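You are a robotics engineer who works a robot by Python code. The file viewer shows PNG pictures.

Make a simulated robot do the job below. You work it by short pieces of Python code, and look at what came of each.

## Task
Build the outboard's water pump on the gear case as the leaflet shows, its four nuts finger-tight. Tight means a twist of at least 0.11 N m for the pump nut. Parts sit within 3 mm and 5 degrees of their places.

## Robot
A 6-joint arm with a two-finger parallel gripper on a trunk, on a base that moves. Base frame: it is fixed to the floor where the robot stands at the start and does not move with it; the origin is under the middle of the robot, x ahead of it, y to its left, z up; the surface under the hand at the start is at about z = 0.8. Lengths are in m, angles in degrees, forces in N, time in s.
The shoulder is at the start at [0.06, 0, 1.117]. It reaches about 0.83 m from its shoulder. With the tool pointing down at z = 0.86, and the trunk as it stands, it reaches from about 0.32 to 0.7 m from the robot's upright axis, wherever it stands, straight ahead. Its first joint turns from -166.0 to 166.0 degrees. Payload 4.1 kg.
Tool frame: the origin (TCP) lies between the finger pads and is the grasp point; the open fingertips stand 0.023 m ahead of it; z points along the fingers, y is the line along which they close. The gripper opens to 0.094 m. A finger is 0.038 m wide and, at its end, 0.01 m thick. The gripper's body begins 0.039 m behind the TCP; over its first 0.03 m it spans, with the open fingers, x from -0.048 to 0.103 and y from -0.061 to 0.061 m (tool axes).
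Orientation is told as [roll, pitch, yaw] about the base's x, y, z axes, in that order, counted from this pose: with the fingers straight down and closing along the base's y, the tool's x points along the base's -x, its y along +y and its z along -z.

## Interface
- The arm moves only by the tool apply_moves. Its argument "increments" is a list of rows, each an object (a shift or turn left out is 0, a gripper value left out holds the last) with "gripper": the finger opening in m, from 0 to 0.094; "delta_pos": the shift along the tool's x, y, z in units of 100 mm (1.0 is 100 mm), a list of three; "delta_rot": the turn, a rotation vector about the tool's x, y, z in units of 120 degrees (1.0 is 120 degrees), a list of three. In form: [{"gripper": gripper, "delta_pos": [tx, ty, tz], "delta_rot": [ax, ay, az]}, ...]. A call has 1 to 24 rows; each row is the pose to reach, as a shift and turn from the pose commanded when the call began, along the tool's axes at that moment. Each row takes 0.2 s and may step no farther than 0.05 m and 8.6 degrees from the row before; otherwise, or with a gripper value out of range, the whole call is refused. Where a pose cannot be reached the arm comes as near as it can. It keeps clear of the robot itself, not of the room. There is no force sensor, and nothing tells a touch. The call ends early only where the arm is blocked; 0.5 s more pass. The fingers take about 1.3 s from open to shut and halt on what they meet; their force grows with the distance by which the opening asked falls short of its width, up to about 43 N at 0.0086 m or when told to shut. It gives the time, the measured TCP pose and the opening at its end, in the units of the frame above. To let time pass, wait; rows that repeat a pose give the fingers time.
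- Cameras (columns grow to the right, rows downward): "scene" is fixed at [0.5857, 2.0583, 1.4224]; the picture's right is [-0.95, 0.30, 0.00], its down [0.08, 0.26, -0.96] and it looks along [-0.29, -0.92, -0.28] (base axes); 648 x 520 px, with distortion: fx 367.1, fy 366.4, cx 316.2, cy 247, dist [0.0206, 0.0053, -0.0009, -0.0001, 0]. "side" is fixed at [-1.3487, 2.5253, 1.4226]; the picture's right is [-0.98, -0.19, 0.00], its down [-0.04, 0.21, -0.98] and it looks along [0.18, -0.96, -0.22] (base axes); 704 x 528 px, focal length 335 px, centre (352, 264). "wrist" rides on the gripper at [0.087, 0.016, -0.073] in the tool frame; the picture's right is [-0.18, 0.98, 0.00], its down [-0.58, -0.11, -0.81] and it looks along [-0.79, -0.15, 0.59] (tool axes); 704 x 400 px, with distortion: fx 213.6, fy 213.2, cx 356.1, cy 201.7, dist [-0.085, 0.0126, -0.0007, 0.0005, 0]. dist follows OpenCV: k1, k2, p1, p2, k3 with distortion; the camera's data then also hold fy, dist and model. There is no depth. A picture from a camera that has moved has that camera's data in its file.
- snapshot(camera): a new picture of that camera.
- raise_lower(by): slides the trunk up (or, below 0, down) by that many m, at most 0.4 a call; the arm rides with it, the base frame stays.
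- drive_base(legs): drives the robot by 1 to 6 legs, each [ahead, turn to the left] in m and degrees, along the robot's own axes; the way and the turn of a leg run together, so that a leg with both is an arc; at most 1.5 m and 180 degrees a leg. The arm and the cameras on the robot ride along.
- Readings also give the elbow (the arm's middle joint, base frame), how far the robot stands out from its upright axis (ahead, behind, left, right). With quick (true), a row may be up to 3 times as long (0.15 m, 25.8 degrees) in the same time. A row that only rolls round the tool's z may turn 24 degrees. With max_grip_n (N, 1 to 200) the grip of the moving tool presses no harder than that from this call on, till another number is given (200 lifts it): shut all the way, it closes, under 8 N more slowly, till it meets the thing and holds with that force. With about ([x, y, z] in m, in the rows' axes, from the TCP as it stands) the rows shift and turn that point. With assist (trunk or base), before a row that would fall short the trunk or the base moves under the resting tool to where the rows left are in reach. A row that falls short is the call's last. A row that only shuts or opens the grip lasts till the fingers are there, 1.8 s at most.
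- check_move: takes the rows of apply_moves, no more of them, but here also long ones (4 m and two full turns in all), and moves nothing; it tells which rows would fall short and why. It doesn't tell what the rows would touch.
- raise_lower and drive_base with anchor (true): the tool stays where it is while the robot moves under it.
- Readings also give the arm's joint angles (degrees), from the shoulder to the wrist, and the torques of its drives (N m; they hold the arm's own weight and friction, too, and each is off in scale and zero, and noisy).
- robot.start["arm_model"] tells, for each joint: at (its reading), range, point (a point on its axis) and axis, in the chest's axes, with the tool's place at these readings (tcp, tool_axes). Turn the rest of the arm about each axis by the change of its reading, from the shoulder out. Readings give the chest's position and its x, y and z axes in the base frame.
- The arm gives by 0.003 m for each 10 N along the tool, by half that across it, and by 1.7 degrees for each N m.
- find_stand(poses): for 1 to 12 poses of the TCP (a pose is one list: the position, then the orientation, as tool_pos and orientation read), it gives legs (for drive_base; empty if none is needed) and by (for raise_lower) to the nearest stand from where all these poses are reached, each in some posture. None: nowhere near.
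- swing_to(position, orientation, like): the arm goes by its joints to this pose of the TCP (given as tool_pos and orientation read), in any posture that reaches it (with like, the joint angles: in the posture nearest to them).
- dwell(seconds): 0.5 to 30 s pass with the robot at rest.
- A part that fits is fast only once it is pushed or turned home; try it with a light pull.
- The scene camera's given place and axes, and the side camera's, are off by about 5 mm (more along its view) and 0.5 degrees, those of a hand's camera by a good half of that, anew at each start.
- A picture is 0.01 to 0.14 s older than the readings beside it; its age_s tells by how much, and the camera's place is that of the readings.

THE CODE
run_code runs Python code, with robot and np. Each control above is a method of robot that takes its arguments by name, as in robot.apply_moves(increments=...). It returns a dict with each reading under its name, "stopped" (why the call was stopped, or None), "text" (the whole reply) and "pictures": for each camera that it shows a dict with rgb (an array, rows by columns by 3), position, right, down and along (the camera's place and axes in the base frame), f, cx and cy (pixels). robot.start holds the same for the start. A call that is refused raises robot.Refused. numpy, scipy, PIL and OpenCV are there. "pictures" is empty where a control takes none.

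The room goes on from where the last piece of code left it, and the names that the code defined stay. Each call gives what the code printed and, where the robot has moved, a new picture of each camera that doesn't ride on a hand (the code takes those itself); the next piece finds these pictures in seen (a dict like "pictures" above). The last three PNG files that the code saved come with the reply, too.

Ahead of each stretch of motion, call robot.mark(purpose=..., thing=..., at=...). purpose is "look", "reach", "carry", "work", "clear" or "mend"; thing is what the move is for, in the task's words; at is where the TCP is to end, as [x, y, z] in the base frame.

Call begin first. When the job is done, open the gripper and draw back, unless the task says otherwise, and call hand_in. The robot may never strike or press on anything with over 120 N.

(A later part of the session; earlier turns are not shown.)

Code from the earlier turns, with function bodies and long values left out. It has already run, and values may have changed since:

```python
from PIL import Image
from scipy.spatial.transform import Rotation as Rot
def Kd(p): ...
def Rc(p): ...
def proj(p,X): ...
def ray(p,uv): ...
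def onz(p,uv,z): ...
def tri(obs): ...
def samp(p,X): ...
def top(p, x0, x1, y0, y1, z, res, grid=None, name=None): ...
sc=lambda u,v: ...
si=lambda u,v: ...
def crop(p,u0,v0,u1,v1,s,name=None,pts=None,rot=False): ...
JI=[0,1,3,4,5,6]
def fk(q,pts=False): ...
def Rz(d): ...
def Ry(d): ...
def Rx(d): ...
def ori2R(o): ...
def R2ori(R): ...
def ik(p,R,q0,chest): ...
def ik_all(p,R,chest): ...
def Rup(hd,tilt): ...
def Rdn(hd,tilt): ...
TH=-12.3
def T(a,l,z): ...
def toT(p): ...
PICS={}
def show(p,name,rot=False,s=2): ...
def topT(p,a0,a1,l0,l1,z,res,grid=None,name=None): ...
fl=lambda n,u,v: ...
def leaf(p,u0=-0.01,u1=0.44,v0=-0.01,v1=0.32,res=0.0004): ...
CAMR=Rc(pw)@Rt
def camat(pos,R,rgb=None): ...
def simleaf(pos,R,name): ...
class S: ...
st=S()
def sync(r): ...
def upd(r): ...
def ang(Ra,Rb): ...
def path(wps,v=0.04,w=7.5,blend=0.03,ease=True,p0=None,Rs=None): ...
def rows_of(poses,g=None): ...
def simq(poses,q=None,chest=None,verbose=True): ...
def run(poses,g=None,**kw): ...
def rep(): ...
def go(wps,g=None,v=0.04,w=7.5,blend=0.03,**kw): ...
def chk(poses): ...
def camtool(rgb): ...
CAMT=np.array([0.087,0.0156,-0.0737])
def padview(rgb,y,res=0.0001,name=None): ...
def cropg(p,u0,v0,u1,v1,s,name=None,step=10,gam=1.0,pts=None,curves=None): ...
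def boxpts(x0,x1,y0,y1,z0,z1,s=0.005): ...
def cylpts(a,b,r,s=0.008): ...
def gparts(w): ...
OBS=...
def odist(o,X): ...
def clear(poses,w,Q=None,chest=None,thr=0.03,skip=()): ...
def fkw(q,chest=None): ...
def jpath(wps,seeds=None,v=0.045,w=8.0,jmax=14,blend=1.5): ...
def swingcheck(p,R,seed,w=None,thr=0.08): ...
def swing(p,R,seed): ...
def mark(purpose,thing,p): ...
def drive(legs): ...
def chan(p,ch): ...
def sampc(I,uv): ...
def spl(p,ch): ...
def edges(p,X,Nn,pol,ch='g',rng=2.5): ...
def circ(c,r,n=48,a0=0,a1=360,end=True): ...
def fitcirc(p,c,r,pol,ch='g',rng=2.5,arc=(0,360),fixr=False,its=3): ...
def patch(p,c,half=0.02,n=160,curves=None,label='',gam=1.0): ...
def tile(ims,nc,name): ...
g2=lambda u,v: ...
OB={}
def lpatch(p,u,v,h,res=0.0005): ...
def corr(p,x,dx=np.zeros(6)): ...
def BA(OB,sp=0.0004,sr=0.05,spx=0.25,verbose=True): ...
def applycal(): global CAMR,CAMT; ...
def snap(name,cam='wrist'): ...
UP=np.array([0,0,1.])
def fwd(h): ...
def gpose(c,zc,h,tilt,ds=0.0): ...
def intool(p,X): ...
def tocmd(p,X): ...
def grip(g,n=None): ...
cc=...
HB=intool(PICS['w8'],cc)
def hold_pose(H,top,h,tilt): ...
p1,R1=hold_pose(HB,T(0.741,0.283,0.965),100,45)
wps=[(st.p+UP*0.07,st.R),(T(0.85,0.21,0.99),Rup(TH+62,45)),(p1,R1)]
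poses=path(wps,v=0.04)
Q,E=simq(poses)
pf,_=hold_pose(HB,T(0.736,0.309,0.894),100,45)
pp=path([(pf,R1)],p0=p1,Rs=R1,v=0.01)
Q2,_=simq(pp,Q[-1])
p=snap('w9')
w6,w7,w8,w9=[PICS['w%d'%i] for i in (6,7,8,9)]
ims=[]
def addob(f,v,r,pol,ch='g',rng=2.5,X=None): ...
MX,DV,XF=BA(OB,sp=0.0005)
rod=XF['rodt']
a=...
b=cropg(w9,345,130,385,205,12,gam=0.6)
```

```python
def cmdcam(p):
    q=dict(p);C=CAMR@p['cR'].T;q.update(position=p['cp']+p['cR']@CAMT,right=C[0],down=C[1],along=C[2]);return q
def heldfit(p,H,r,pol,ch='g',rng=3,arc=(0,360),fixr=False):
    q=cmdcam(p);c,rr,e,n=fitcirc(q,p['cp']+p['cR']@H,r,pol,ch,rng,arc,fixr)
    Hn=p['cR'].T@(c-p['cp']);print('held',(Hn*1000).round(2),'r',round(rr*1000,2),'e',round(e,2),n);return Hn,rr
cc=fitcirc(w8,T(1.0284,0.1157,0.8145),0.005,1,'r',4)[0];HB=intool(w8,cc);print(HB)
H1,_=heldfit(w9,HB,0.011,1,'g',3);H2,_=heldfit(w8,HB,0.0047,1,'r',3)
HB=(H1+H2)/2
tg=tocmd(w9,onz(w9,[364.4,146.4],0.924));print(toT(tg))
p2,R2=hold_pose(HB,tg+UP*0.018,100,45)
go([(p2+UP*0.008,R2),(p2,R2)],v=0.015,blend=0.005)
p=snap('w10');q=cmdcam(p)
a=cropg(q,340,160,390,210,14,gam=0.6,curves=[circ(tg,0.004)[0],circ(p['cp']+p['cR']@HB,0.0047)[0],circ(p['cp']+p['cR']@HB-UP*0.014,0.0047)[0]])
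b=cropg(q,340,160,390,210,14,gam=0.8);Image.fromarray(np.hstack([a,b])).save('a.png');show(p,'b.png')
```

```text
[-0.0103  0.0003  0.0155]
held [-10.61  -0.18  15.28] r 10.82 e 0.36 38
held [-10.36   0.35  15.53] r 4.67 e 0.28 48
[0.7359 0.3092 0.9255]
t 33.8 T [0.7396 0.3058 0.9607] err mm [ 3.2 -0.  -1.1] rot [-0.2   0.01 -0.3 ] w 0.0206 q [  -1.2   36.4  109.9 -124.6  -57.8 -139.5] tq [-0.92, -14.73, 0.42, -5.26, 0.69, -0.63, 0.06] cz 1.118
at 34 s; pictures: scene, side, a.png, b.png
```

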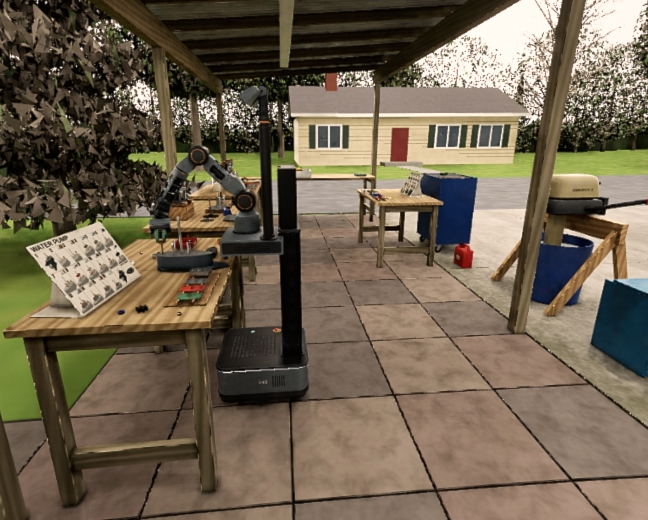

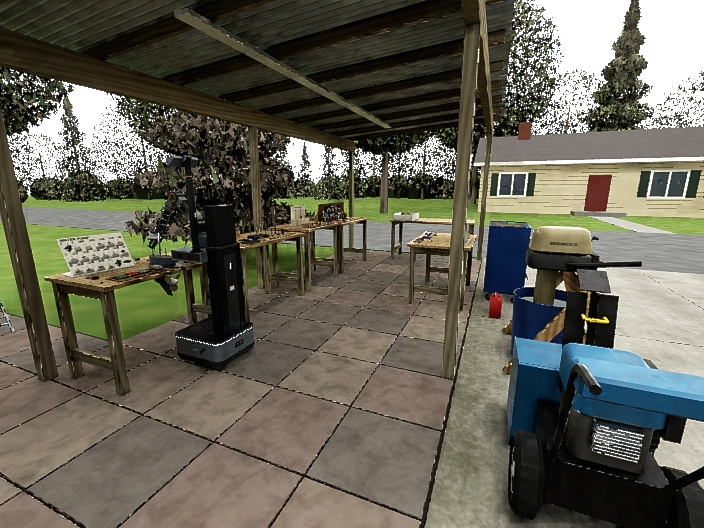

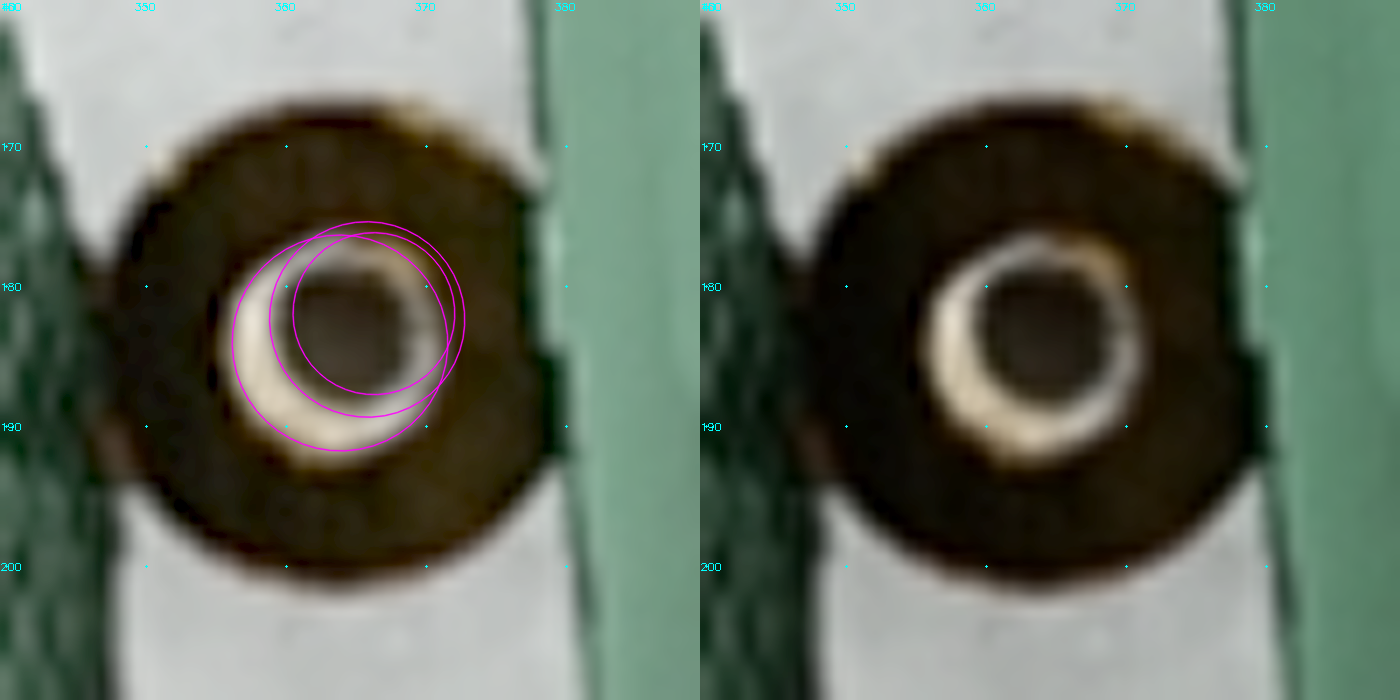

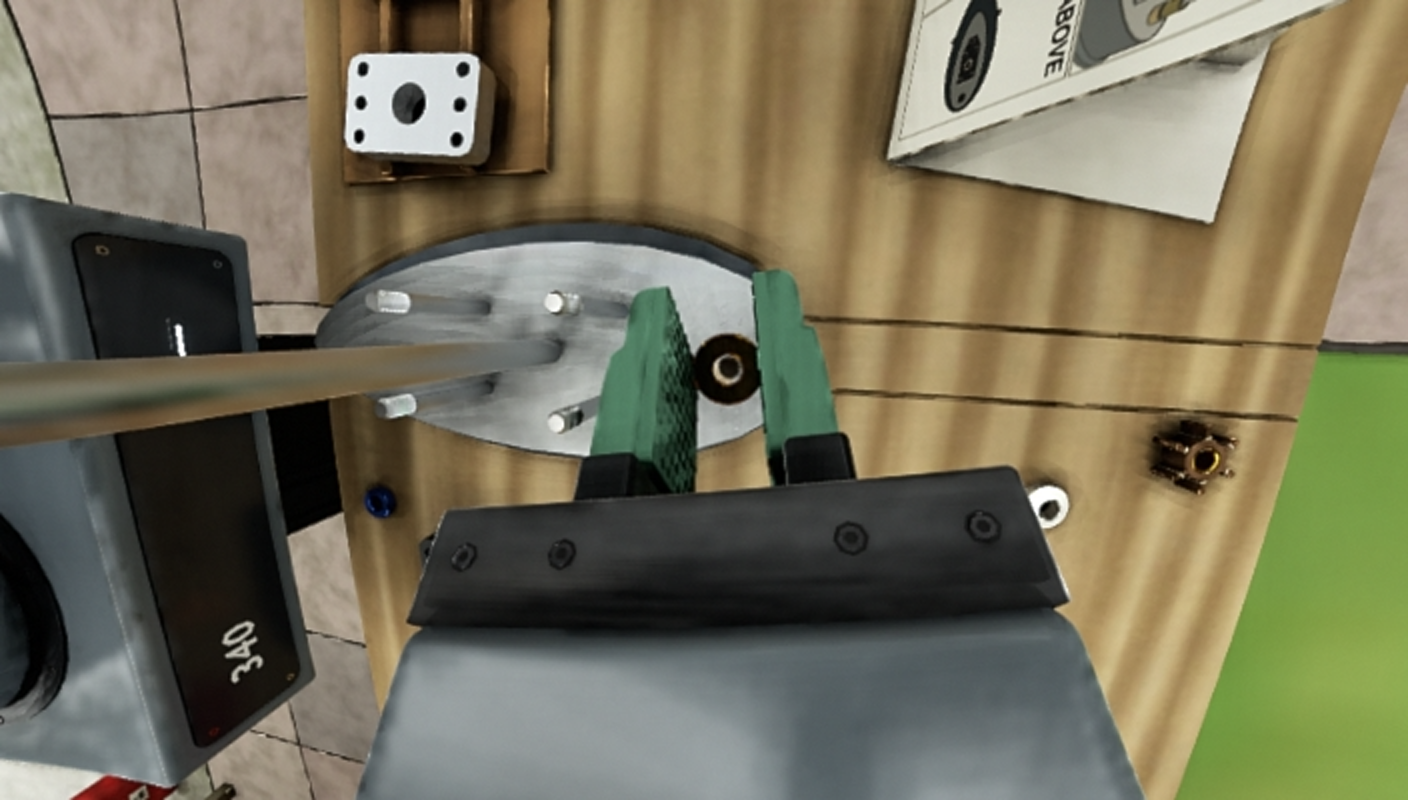

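```python
def see(p,X,r,pol,ch='g',rng=3,arc=(0,360),fixr=False):
    """world feature X (true height), returned in the command frame"""
    c,rr,e,n=fitcirc(p,X,r,pol,ch,rng,arc,fixr);o=tocmd(p,c)
    print('seen',toT(c),'r',round(rr*1000,2),'e',round(e,2),n,'cmd',toT(o));return o
tg=see(p,onz(p,[363.9,183.3],0.924),0.0035,1,'g',2)
d=tg-(st.p+st.R@HB);d[2]=0;print(toT(d)*1000)
go([(st.p+d-UP*0.001,st.R)])
p=snap('w11');q=cmdcam(p)
tg=see(p,onz(p,[365.5,182.3],0.924),0.0035,1,'g',2)
d=tg-(st.p+st.R@HB);print(toT(d)*1000)
a=cropg(q,340,160,390,210,14,gam=0.6,curves=[circ(tg,0.0035)[0],circ(p['cp']+p['cR']@HB,0.0047)[0],circ(p['cp']+p['cR']@HB-UP*0.014,0.0047)[0]])
b=cropg(q,340,160,390,210,14,gam=0.8);Image.fromarray(np.hstack([a,b])).save('a.png')
```

```text
seen [0.7383 0.3076 0.924 ] r 3.57 e 0.18 48 cmd [0.7345 0.3081 0.9256]
[-1.4559 -1.1448  0.    ]
t 34.2 T [0.7367 0.3056 0.9597] err mm [ 1.7  0.9 -1.1] rot [-0.2   0.01 -0.3 ] w 0.0206 q [  -1.1   36.3  110.4 -124.4  -57.6 -139.9] tq [-0.69, -15.05, 0.44, -5.17, 0.61, -0.66, 0.08] cz 1.118
seen [0.7357 0.3082 0.924 ] r 3.81 e 0.14 33 cmd [0.7338 0.3071 0.9242]
[ -0.6599  -0.9604 -18.3053]
at 34 s; pictures: scene, side, a.png
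```

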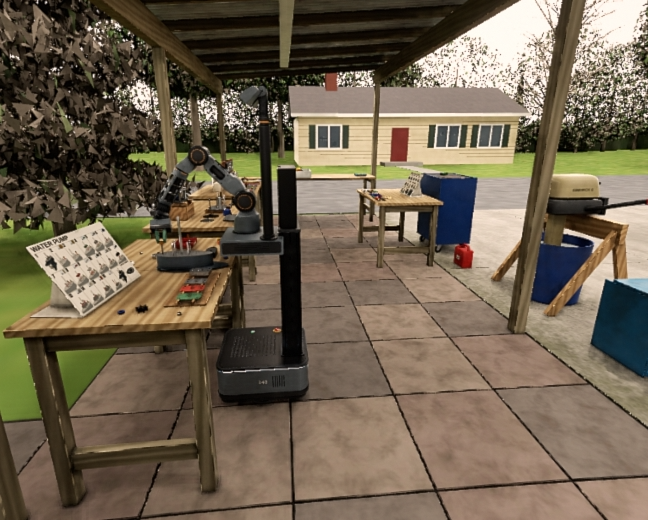

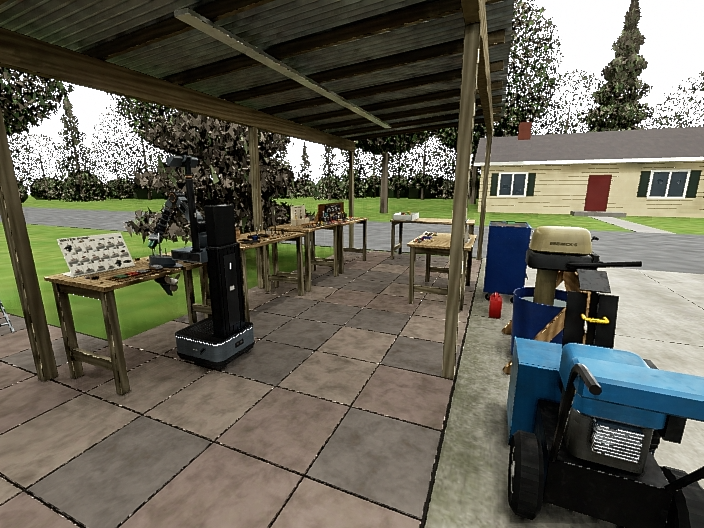

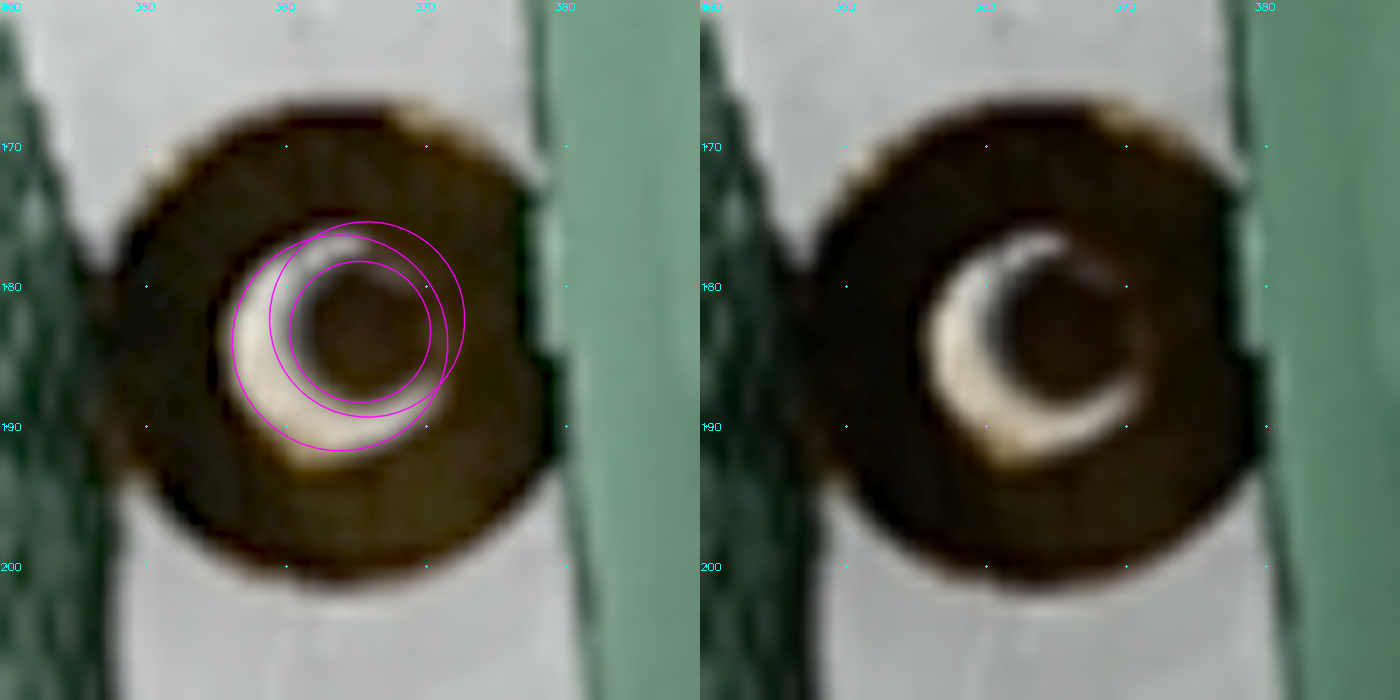

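```python
go([(st.p+T(-0.0003,-0.0008,-0.002),st.R),(st.p+T(-0.0003,-0.0008,-0.014),st.R)],v=0.005,blend=0)
p=snap('w12');q=cmdcam(p)
a=cropg(q,340,160,390,210,14,gam=0.6,curves=[circ(p['cp']+p['cR']@HB,0.0047)[0],circ(p['cp']+p['cR']@HB,0.011)[0]])
b=cropg(q,340,160,390,210,14,gam=0.8);Image.fromarray(np.hstack([a,b])).save('a.png')
```

```text
t 35.5 T [0.7368 0.304  0.9463] err mm [ 2.1  0.2 -0.5] rot [-0.2   0.01 -0.2 ] w 0.0206 q [  -1.    38.2  110.3 -123.3  -56.5 -141.9] tq [-0.8, -13.55, 0.36, -3.9, 0.27, -0.95, 0.08] cz 1.118
at 35 s; pictures: scene, side, a.png
```

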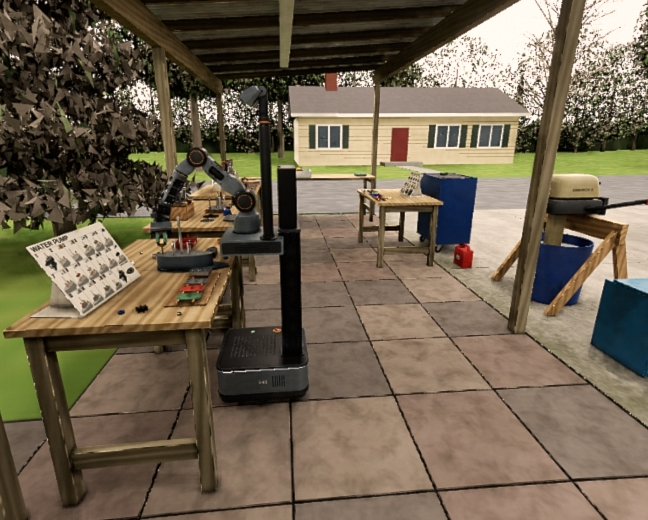

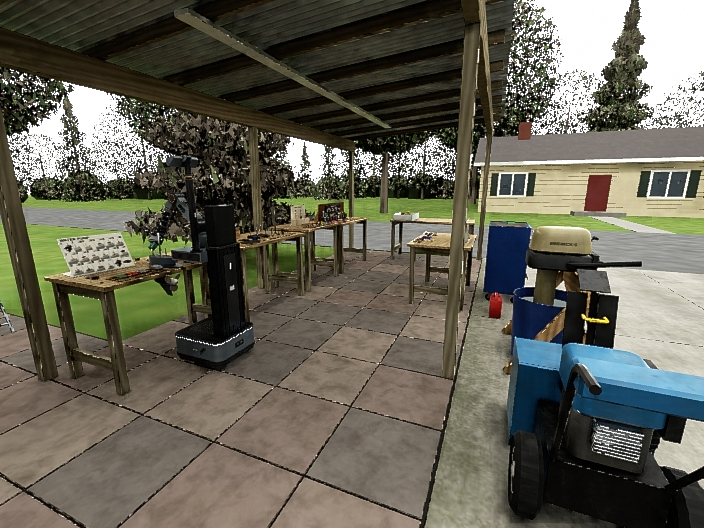

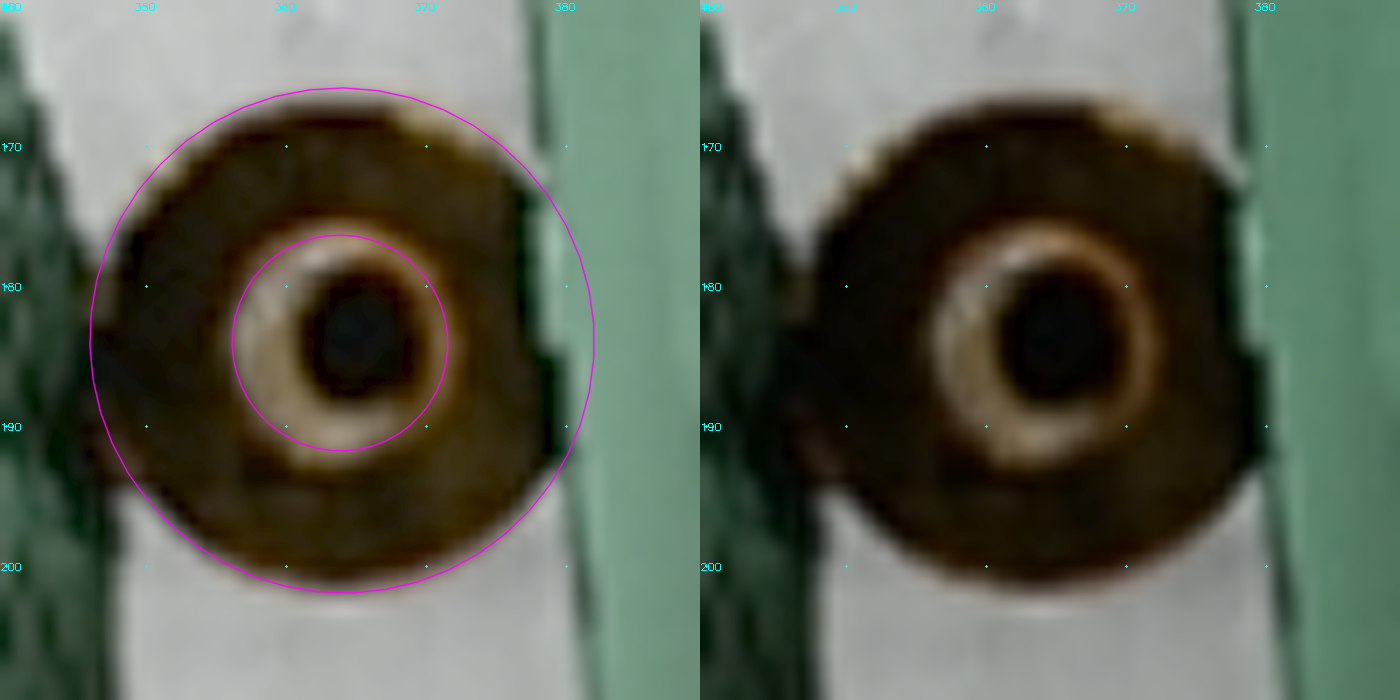

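```python
def jac(q,pt=None):
    cp,ch=st.chest;J=np.zeros((6,6));a,B=fk(q)
    for i in range(6):
        d=np.zeros(6);d[i]=0.01;a2,B2=fk(q+d);J[:3,i]=(a2-a)/np.radians(0.01);J[3:,i]=Rot.from_matrix(B2@B.T).as_rotvec()/np.radians(0.01)
    Rb=Rz(ch);return np.vstack([Rb@J[:3],Rb@J[3:]])
LOG=[]
def tq(r=None): return np.array((r or st.r)['joint torques'])[JI]
SIG=np.array([0.3,0.6,0.35,0.08,0.08,0.05])
def gbasis(q):
    # gravity torque terms: mass points on upper arm, forearm, hand (3 directions)
    def pts(q):
        L=fk(q,True);a,B=fk(q);return np.array([L[2][2],L[4][2],B[2,2],B[2,0],B[2,1]])
    return np.array([(pts(q+np.eye(6)[i]*0.01)-pts(q))/np.radians(0.01) for i in range(6)])
FREE=[([27.8,2.3,111.2,0,66.5,-27.8],[-0.53,-8.72,-7.71,0.11,-0.01,0.09]),([27.8,2.4,111.2,0,66.5,-27.8],[-0.52,-8.75,-7.74,0.09,0.01,0.09]),([27.8,2.4,111.1,0,66.5,-27.9],[-0.94,-8.35,-7.98,0.01,0,0.14]),
([-10.1,52.8,63.2,-6.4,38.6,13.3],[-0.25,-20.95,-8.01,-0.03,-0.59,0.07]),([9.7,5.9,114.5,-127,-33.2,-77.3],[-0.09,-10.6,-7.91,0.65,0.09,0.08]),([9.8,5.9,114.4,-127,-33.3,-77.3],[-0.48,-9.69,-8.03,0.66,0.18,0.04]),
([9.8,71.2,58.3,-113.7,-22.4,-86.3],[-0.69,-22.09,-7.48,0.51,0.15,0.06]),([9.9,76.3,55.8,-107.6,-21.5,-92.9],[-0.59,-21.9,-7.61,0.54,-0.01,0.03]),([2.4,34,109.2,-128.3,-61.4,-138],[-0.62,-13.89,-5.74,0.7,-0.69,0.09]),([-1.2,36.4,109.9,-124.6,-57.8,-139.5],[-0.92,-14.73,-5.26,0.69,-0.63,0.06]),([-1.1,36.3,110.4,-124.4,-57.6,-139.9],[-0.69,-15.05,-5.17,0.61,-0.66,0.08])]
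def fitgrav():
    global GP
    A=np.vstack([np.c_[gbasis(np.array(q,float)),np.eye(6)]/SIG[:,None] for q,t in FREE]);b=np.concatenate([np.array(t)/SIG for q,t in FREE])
    GP=np.linalg.lstsq(A,b,rcond=None)[0];print('grav',GP.round(2),'rms',((A@GP-b).reshape(-1,6)*SIG).std(0).round(2))
fitgrav()
def resid(q,t): return np.array(t)-np.c_[gbasis(np.array(q,float)),np.eye(6)]@GP
st.tare=np.zeros(6)
def tare(): st.tare=resid(st.q,tq())
def force(show=True):
    d=resid(st.q,tq())-st.tare;J=jac(st.q)[:3]
    F=np.linalg.lstsq(-J.T/SIG[:,None],d/SIG,rcond=None)[0]
    if show: print('   force on tool (a,l,z)',toT(F).round(1),'res',d.round(2))
    return toT(F)
force()
def dz(d,v=0.008,**kw):
    go([(st.p+UP*d,st.R)],v=v,**kw);return force()
dz(0.9145-st.p[2])
p=snap('w13')
dz(-0.003)
p=snap('w14')
a=cropg(PICS['w13'],300,130,420,230,6,gam=0.7);b=cropg(p,300,130,420,230,6,gam=0.7);Image.fromarray(np.hstack([a,b])).save('a.png')
```

```text
grav [30.71 21.36  1.34 -0.02 -0.02 -0.57  0.85 -0.79  0.12  0.02  0.07] rms [0.24 0.33 0.15 0.05 0.05 0.03]
   force on tool (a,l,z) [2.6 0.1 1.1] res [-0.23  1.41  1.16 -0.33 -0.23 -0.  ]
t 36.9 T [0.7368 0.3035 0.9135] err mm [ 2.  -0.3 -1. ] rot [-0.11 -0.14 -0.14] w 0.0206 q [  -0.9   43.   109.3 -121.2  -54.6 -145.8] tq [-0.42, -13.83, 0.47, -2.84, -0.16, -0.97, 0.14] cz 1.118
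   force on tool (a,l,z) [4.4 1.8 1.4] res [ 0.15  1.66  1.82 -0.71 -0.22  0.06]
t 37.4 T [0.7364 0.3043 0.9114] err mm [ 1.7  0.4 -0.1] rot [-0.2  -0.06 -0.27] w 0.0206 q [  -1.    43.3  109.1 -121.   -54.5 -146. ] tq [-0.87, -13.44, 0.34, -3.2, -0.01, -1.01, 0.11] cz 1.118
   force on tool (a,l,z) [3.8 0.4 1.6] res [-0.3   2.1   1.46 -0.56 -0.26  0.03]
at 37 s; pictures: scene, side, a.png
```

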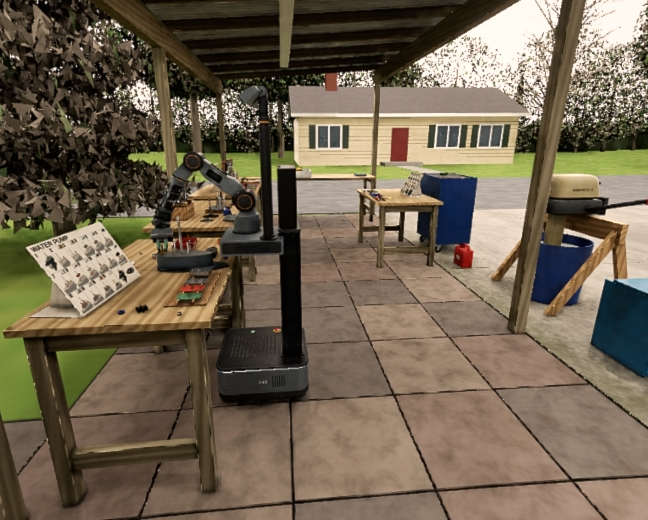

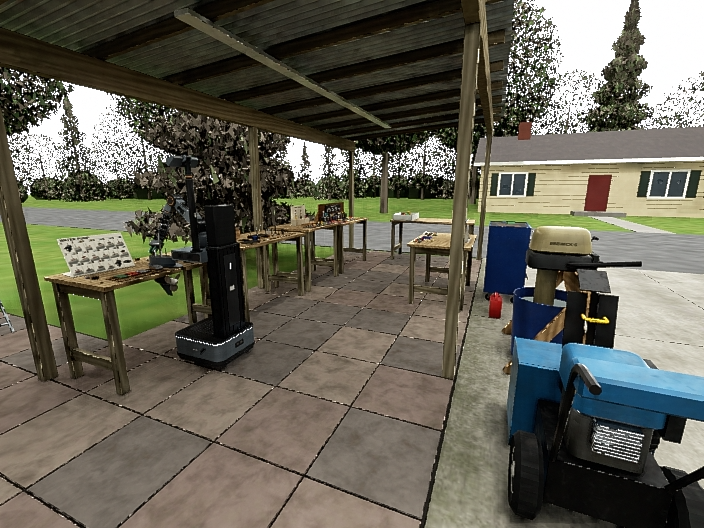

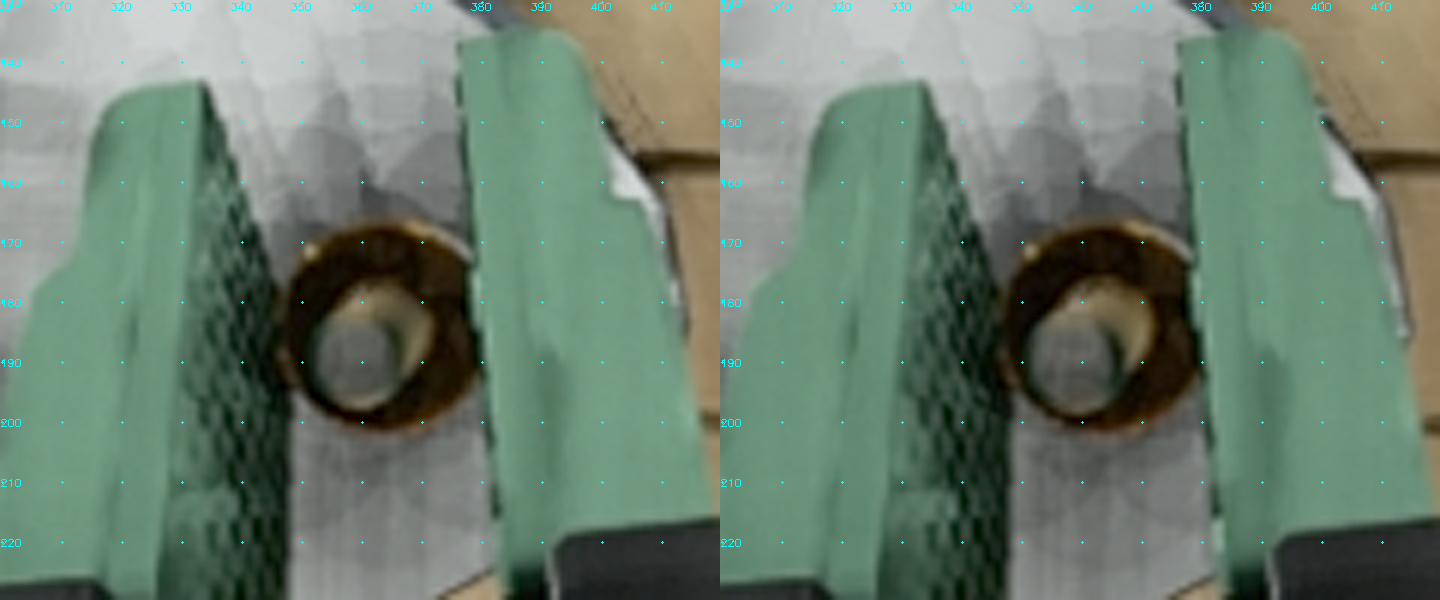

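```python
go([(st.p+T(0.0007,0,-0.003),st.R)]);force()
```

```text
t 38.1 T [0.736  0.3042 0.9092] err mm [0.6 0.3 0.7] rot [-0.11 -0.35 -0.15] w 0.0206 q [  -0.9   43.9  109.1 -120.6  -54.3 -146.9] tq [-0.07, -14.56, 0.45, -2.55, -0.1, -0.92, 0.1] cz 1.118
   force on tool (a,l,z) [4.1 2.4 0.8] res [ 0.5   1.03  2.04 -0.64 -0.16  0.02]
at 38 s; pictures: scene, side
```

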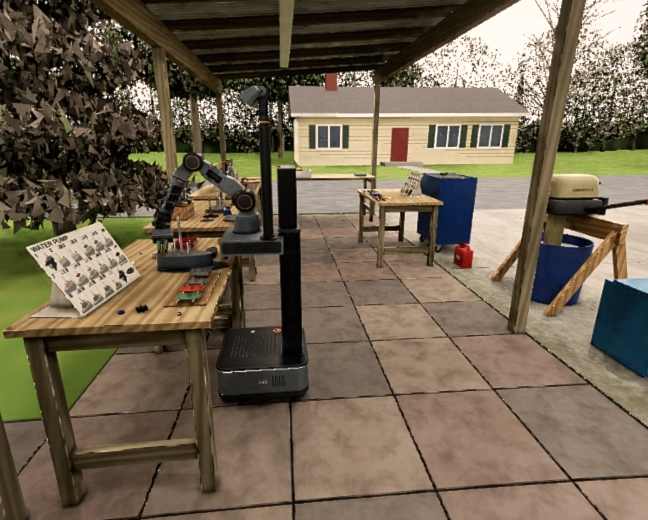

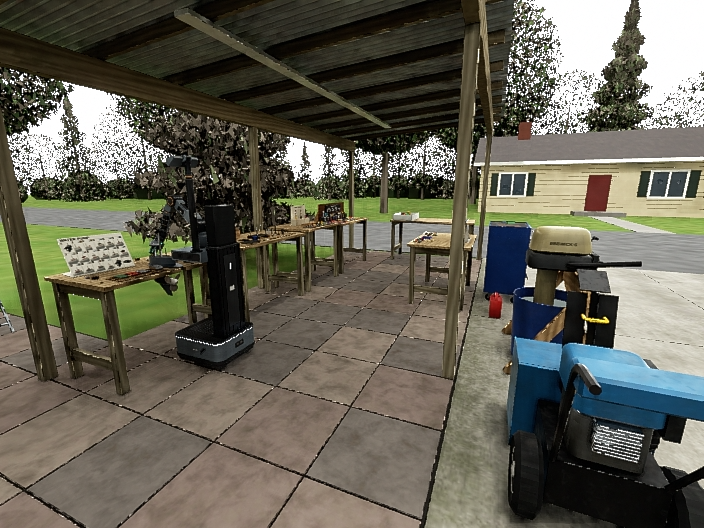

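```python
p=snap('w15')
dz(-0.002)
p=snap('w16')
a=cropg(PICS['w15'],300,130,420,230,6,gam=0.7);b=cropg(p,300,130,420,230,6,gam=0.7);Image.fromarray(np.hstack([a,b])).save('a.png')
show(p,'b.png')
```

```text
t 38.4 T [0.7358 0.3038 0.9078] err mm [ 0.4 -0.   1.3] rot [-0.01 -0.35 -0.15] w 0.0206 q [  -0.9   44.   109.  -120.5  -54.3 -146.9] tq [-1.46, -12.28, 0.49, -2.64, -0.21, -0.65, 0.14] cz 1.118
   force on tool (a,l,z) [ 3.7 -0.6  5.7] res [-0.89  3.33  1.95 -0.75  0.11  0.06]
at 38 s; pictures: scene, side, a.png, b.png
```

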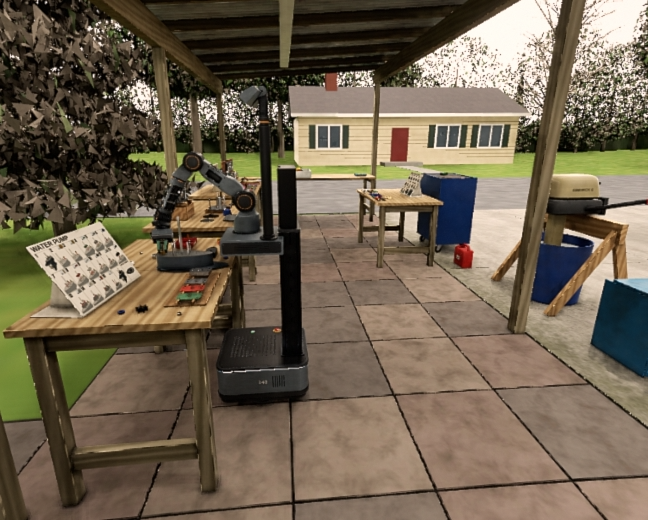

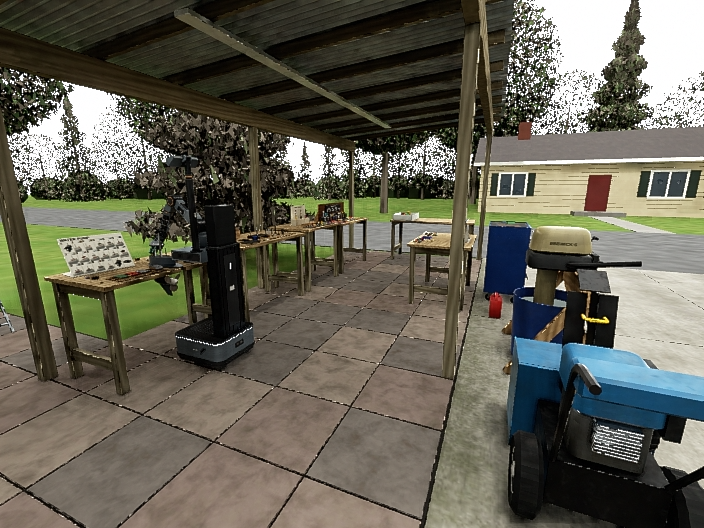

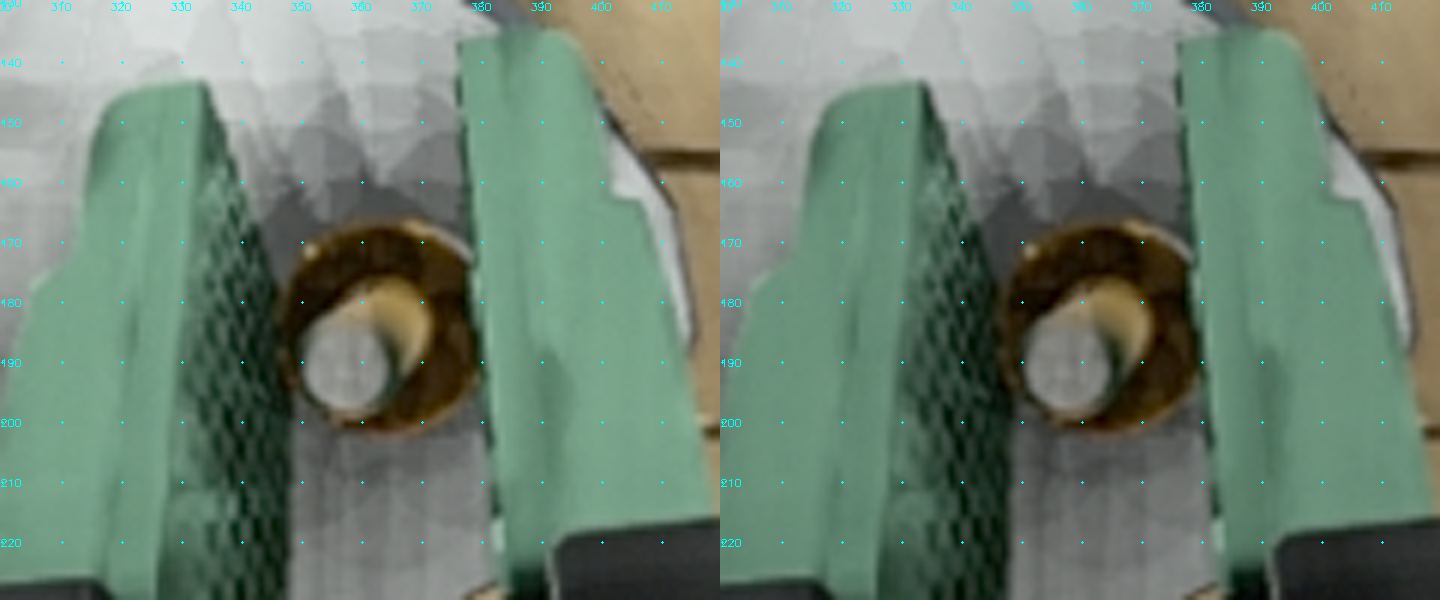

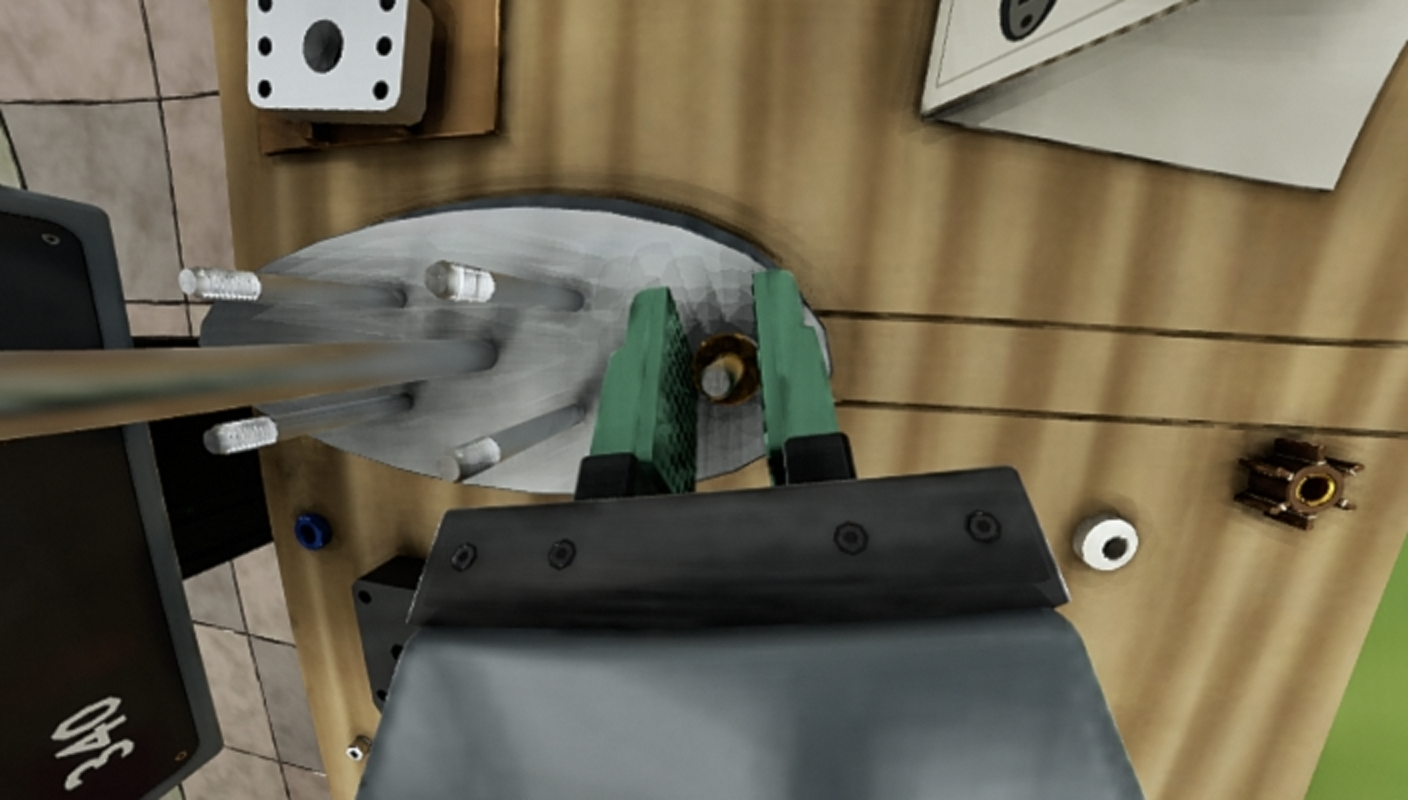

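```python
w16=PICS['w16']
cropg(w16,85,120,310,250,6,'a.png',curves=[circ(T(a,l,z),0.0038)[0] for a in (0.609,0.681) for l in (0.2878,0.3283) for z in (0.876,0.939)]+[circ(T(0.645,0.308,0.876),0.0055)[0]])
cropg(PICS['w10'],170,120,320,230,8,'b.png',curves=[circ(T(a,l,z),0.0038)[0] for a in (0.609,0.681) for l in (0.2878,0.3283) for z in (0.876,0.939)]+[circ(T(0.645,0.308,0.876),0.0055)[0]])
```

```text
at 38 s; pictures: a.png, b.png
```

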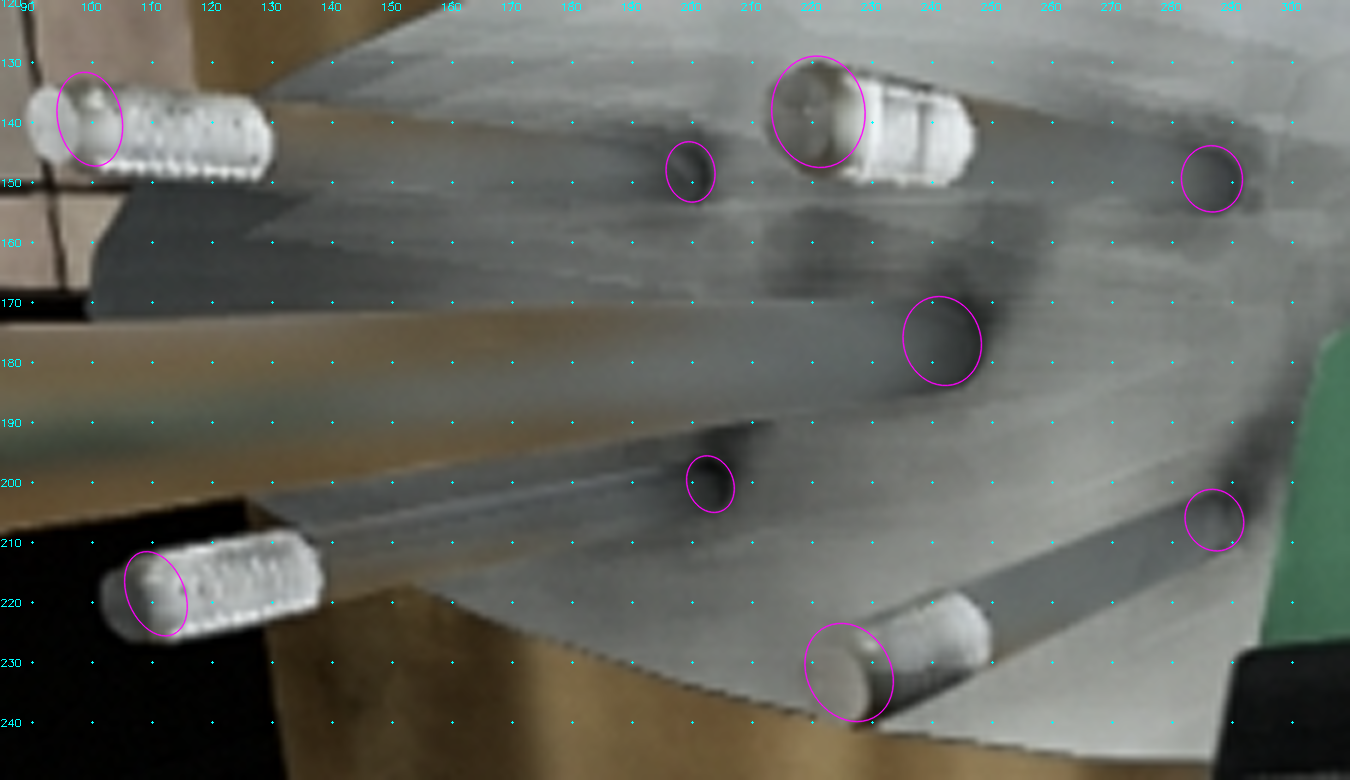

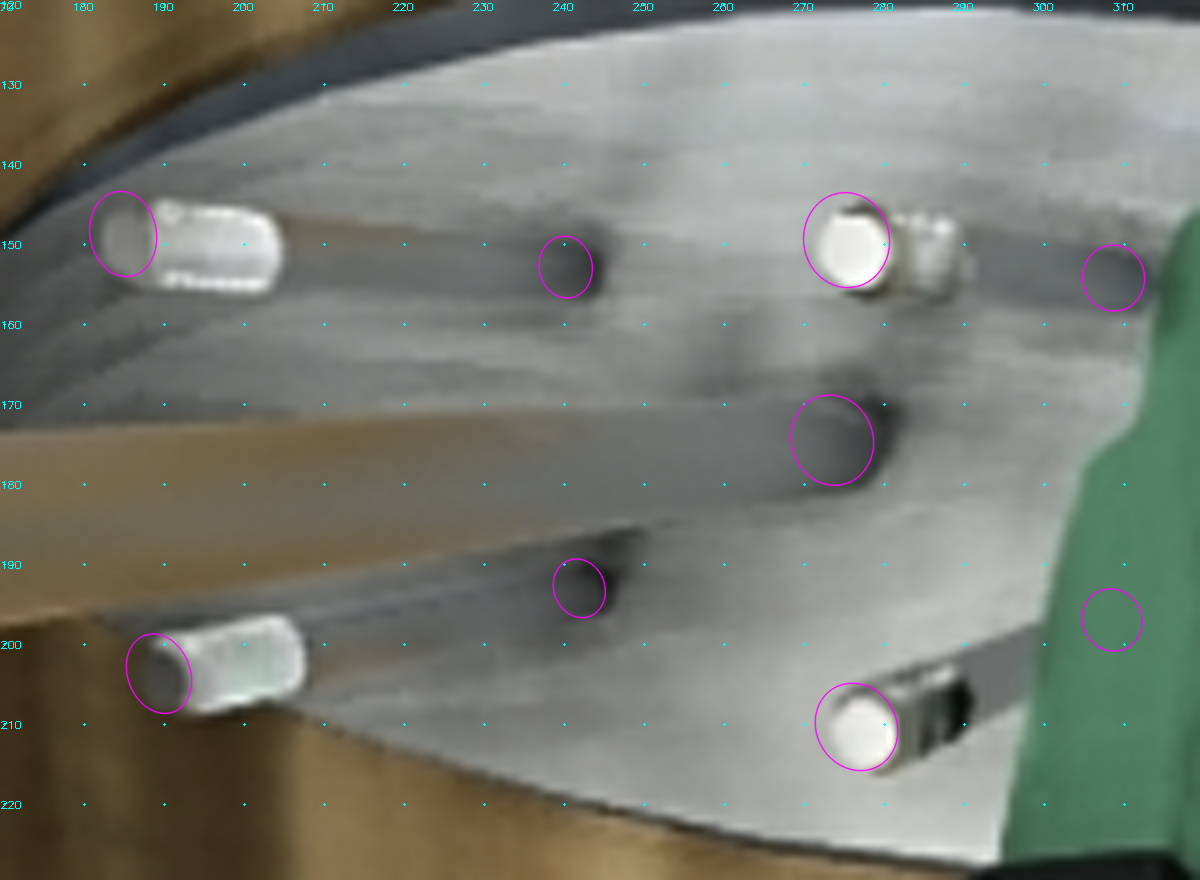

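```python
ZC=0.876
OBS.update(shaft=('c',0.645,0.308,0.006,1.066),rod=('c',0.738,0.308,0.004,0.925),NR=('c',0.609,0.288,0.004,0.94),NL=('c',0.609,0.328,0.004,0.94),FR=('c',0.681,0.288,0.004,0.94),FL=('c',0.681,0.328,0.004,0.94),case=('e',0.635,0.308,0.142,0.056,ZC),
  org=('c',0.5348,-0.1137,0.009,0.824),hous=('b',0.505,0.575,0.04,0.17,0.835),bin=('b',0.675,0.805,-0.21,-0.04,0.84),cup=('c',0.8306,0.131,0.026,0.822),chest=('b',0.1,0.45,0.0,0.345,0.955))
for h in (-45,-35,-25,-15):
    pg,Rg=gpose((0.5466,-0.18),0.808,h,45);print(h,ik_all(pg,Rg,st.chest))
pg,Rg=gpose((0.5466,-0.18),0.808,-35,45)
wps=[(st.p+UP*0.055,st.R),(T(0.73,0.17,1.0),Rup(TH+55,45)),(T(0.63,-0.08,0.98),Rup(TH-10,45)),(pg+UP*0.045,Rg)]
poses=path(wps,v=0.045,w=8);Q,E=simq(poses);clear(poses,0.045,Q,thr=0.04);clear([(pg,Rg)],0.04)
```

```text
-45 [array([ 64.,  48., 132., 161.,  45.,  -0.])]
-35 [array([ 68.,  48., 130., 146.,  44.,   1.])]
-25 [array([ 71.,  49., 128., 131.,  43.,   4.])]
-15 [array([ 74.,  49., 124., 116.,  42.,   8.]), array([  74.,   49.,  124.,  -64.,  -42., -172.])]
n 20 maxerr 5.0 maxstep [5. 6. 4. 9. 2. 8.] min [  -1.   16.  110. -123.  -57. -172.] max [  68.   41.  141.  -39.  -32. -137.] end [  68.   39.  134.  -39.  -39. -172.]
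clear: fing-FL 12.3@0, fing-FR 14.8@0, fing-rod 15.2@0, fing-case 22.8@0, body-FR 24.0@0, body-shaft 34.9@0
clear: fing-table 7.6@0, body-org 17.6@0, fing-org 18.1@0
at 38 s; pictures: none, as the robot has not moved
```

```python
for h in (0,15,30,45,60):
    pg,Rg=gpose((0.5466,-0.18),0.808,h,45);print(h,ik_all(pg,Rg,st.chest),ik_all(pg+UP*0.05,Rg,st.chest));clear([(pg,Rg)],0.04)
```

```text
0 [array([ 76.,  51., 118.,  93.,  43.,  15.]), array([  76.,   51.,  118.,  -87.,  -43., -165.])] [array([ 76.,  42., 122.,  88.,  43.,  23.]), array([  76.,   42.,  122.,  -92.,  -43., -157.])]
clear: fing-table 7.6@0, fing-org 22.4@0
15 [array([ 76.,  53., 111.,  74.,  47.,  21.]), array([  76.,   53.,  111., -106.,  -47., -159.])] [array([ 76.,  45., 115.,  70.,  49.,  28.]), array([  76.,   45.,  115., -110.,  -49., -152.])]
clear: fing-table 7.6@0, fing-org 27.0@0
30 [array([ 76.,  55., 104.,  58.,  53.,  25.]), array([  76.,   55.,  104., -122.,  -53., -155.])] [array([ 76.,  47., 108.,  55.,  56.,  29.]), array([  76.,   47.,  108., -125.,  -56., -151.])]
clear: fing-table 7.6@0, fing-org 23.6@0
45 [array([74., 58., 97., 45., 60., 25.]), array([  74.,   58.,   97., -135.,  -60., -155.])] [array([ 74.,  51., 100.,  44.,  63.,  29.]), array([  74.,   51.,  100., -136.,  -63., -151.])]
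clear: fing-table 7.6@0, fing-org 20.3@0
60 [array([72., 61., 90., 35., 67., 23.]), array([  72.,   61.,   90., -145.,  -67., -157.])] [array([72., 54., 93., 34., 70., 26.]), array([  72.,   54.,   93., -146.,  -70., -154.])]
clear: fing-table 7.6@0, fing-org 20.8@0
at 38 s; pictures: none, as the robot has not moved
```

```python
dz(-0.0015)
mark('clear','brass bushing',st.p+UP*0.055)
grip(0.04)
pg,Rg=gpose((0.5466,-0.18),0.808,15,45)
wps=[(st.p+UP*0.06,st.R),(T(0.72,0.15,1.0),Rup(TH+68,45)),(T(0.62,-0.09,0.97),Rup(TH+30,45)),(pg+UP*0.04,Rg)]
poses=path(wps,v=0.045,w=8);Q,E=simq(poses);clear(poses,0.04,Q,thr=0.04)
assert E.max()<1
mark('reach','yellow sleeve',pg)
run(poses)
FREE.append((st.q,tq()))
p=snap('w17');show(p,'a.png')
c1=see(p,T(0.5466,-0.18,0.8243),0.0042,1,'r',4);c2=see(p,T(0.5466,-0.18,0.8243),0.009,-1,'r',3)
tile([patch(p,T(0.5466,-0.18,0.8243),0.03,500)],1,'b.png')
```

```text
t 38.8 T [0.7358 0.3037 0.9078] err mm [ 0.4 -0.1  2.8] rot [ 0.09 -0.29 -0.08] w 0.0206 q [  -0.8   44.1  108.9 -120.5  -54.4 -147. ] tq [0.3, -10.21, 0.38, -1.73, -0.61, 0.08, 0.06] cz 1.1181
   force on tool (a,l,z) [3.5 3.  9.7] res [ 0.87  5.41  2.86 -1.15  0.84 -0.02]
t 39.8 T [0.7348 0.3033 0.9038] err mm [-0.7 -0.6 -1.2] rot [ 0.09 -0.29 -0.08] w 0.0405 q [  -0.8   44.4  109.  -120.3  -54.3 -147.5] tq [-1.06, -14.66, 0.42, -3.64, 0.24, -0.65, 0.12] cz 1.1179
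n 16 maxerr 0.0 maxstep [7. 6. 4. 2. 2. 4.] min [  -1.   23.  110. -124.  -57. -154.] max [  76.   46.  128. -109.  -49. -139.] end [  76.   46.  114. -109.  -49. -154.]
clear: fing-rod 12.7@0, fing-FL 14.7@0, fing-FR 17.3@0, fing-case 21.0@0, body-FR 22.9@0, body-shaft 34.9@0, fing-org 36.2@15, body-rod 40.0@0
t 43.6 T [ 0.5443 -0.1798  0.8755] err mm [-0.3  0.8 -1.8] rot [-0.2  -0.21 -0.01] w 0.0406 q [  76.6   46.3  114.6 -108.9  -48.6 -154.5] tq [-0.94, -15.28, 0.43, -3.57, 0.49, -0.72, 0.07] cz 1.118
seen [ 0.5474 -0.18    0.8243] r 4.65 e 0.36 48 cmd [ 0.5474 -0.1804  0.826 ]
seen [ 0.5473 -0.1802  0.8243] r 8.91 e 0.42 48 cmd [ 0.5473 -0.1806  0.826 ]
at 44 s; pictures: scene, side, a.png, b.png
```

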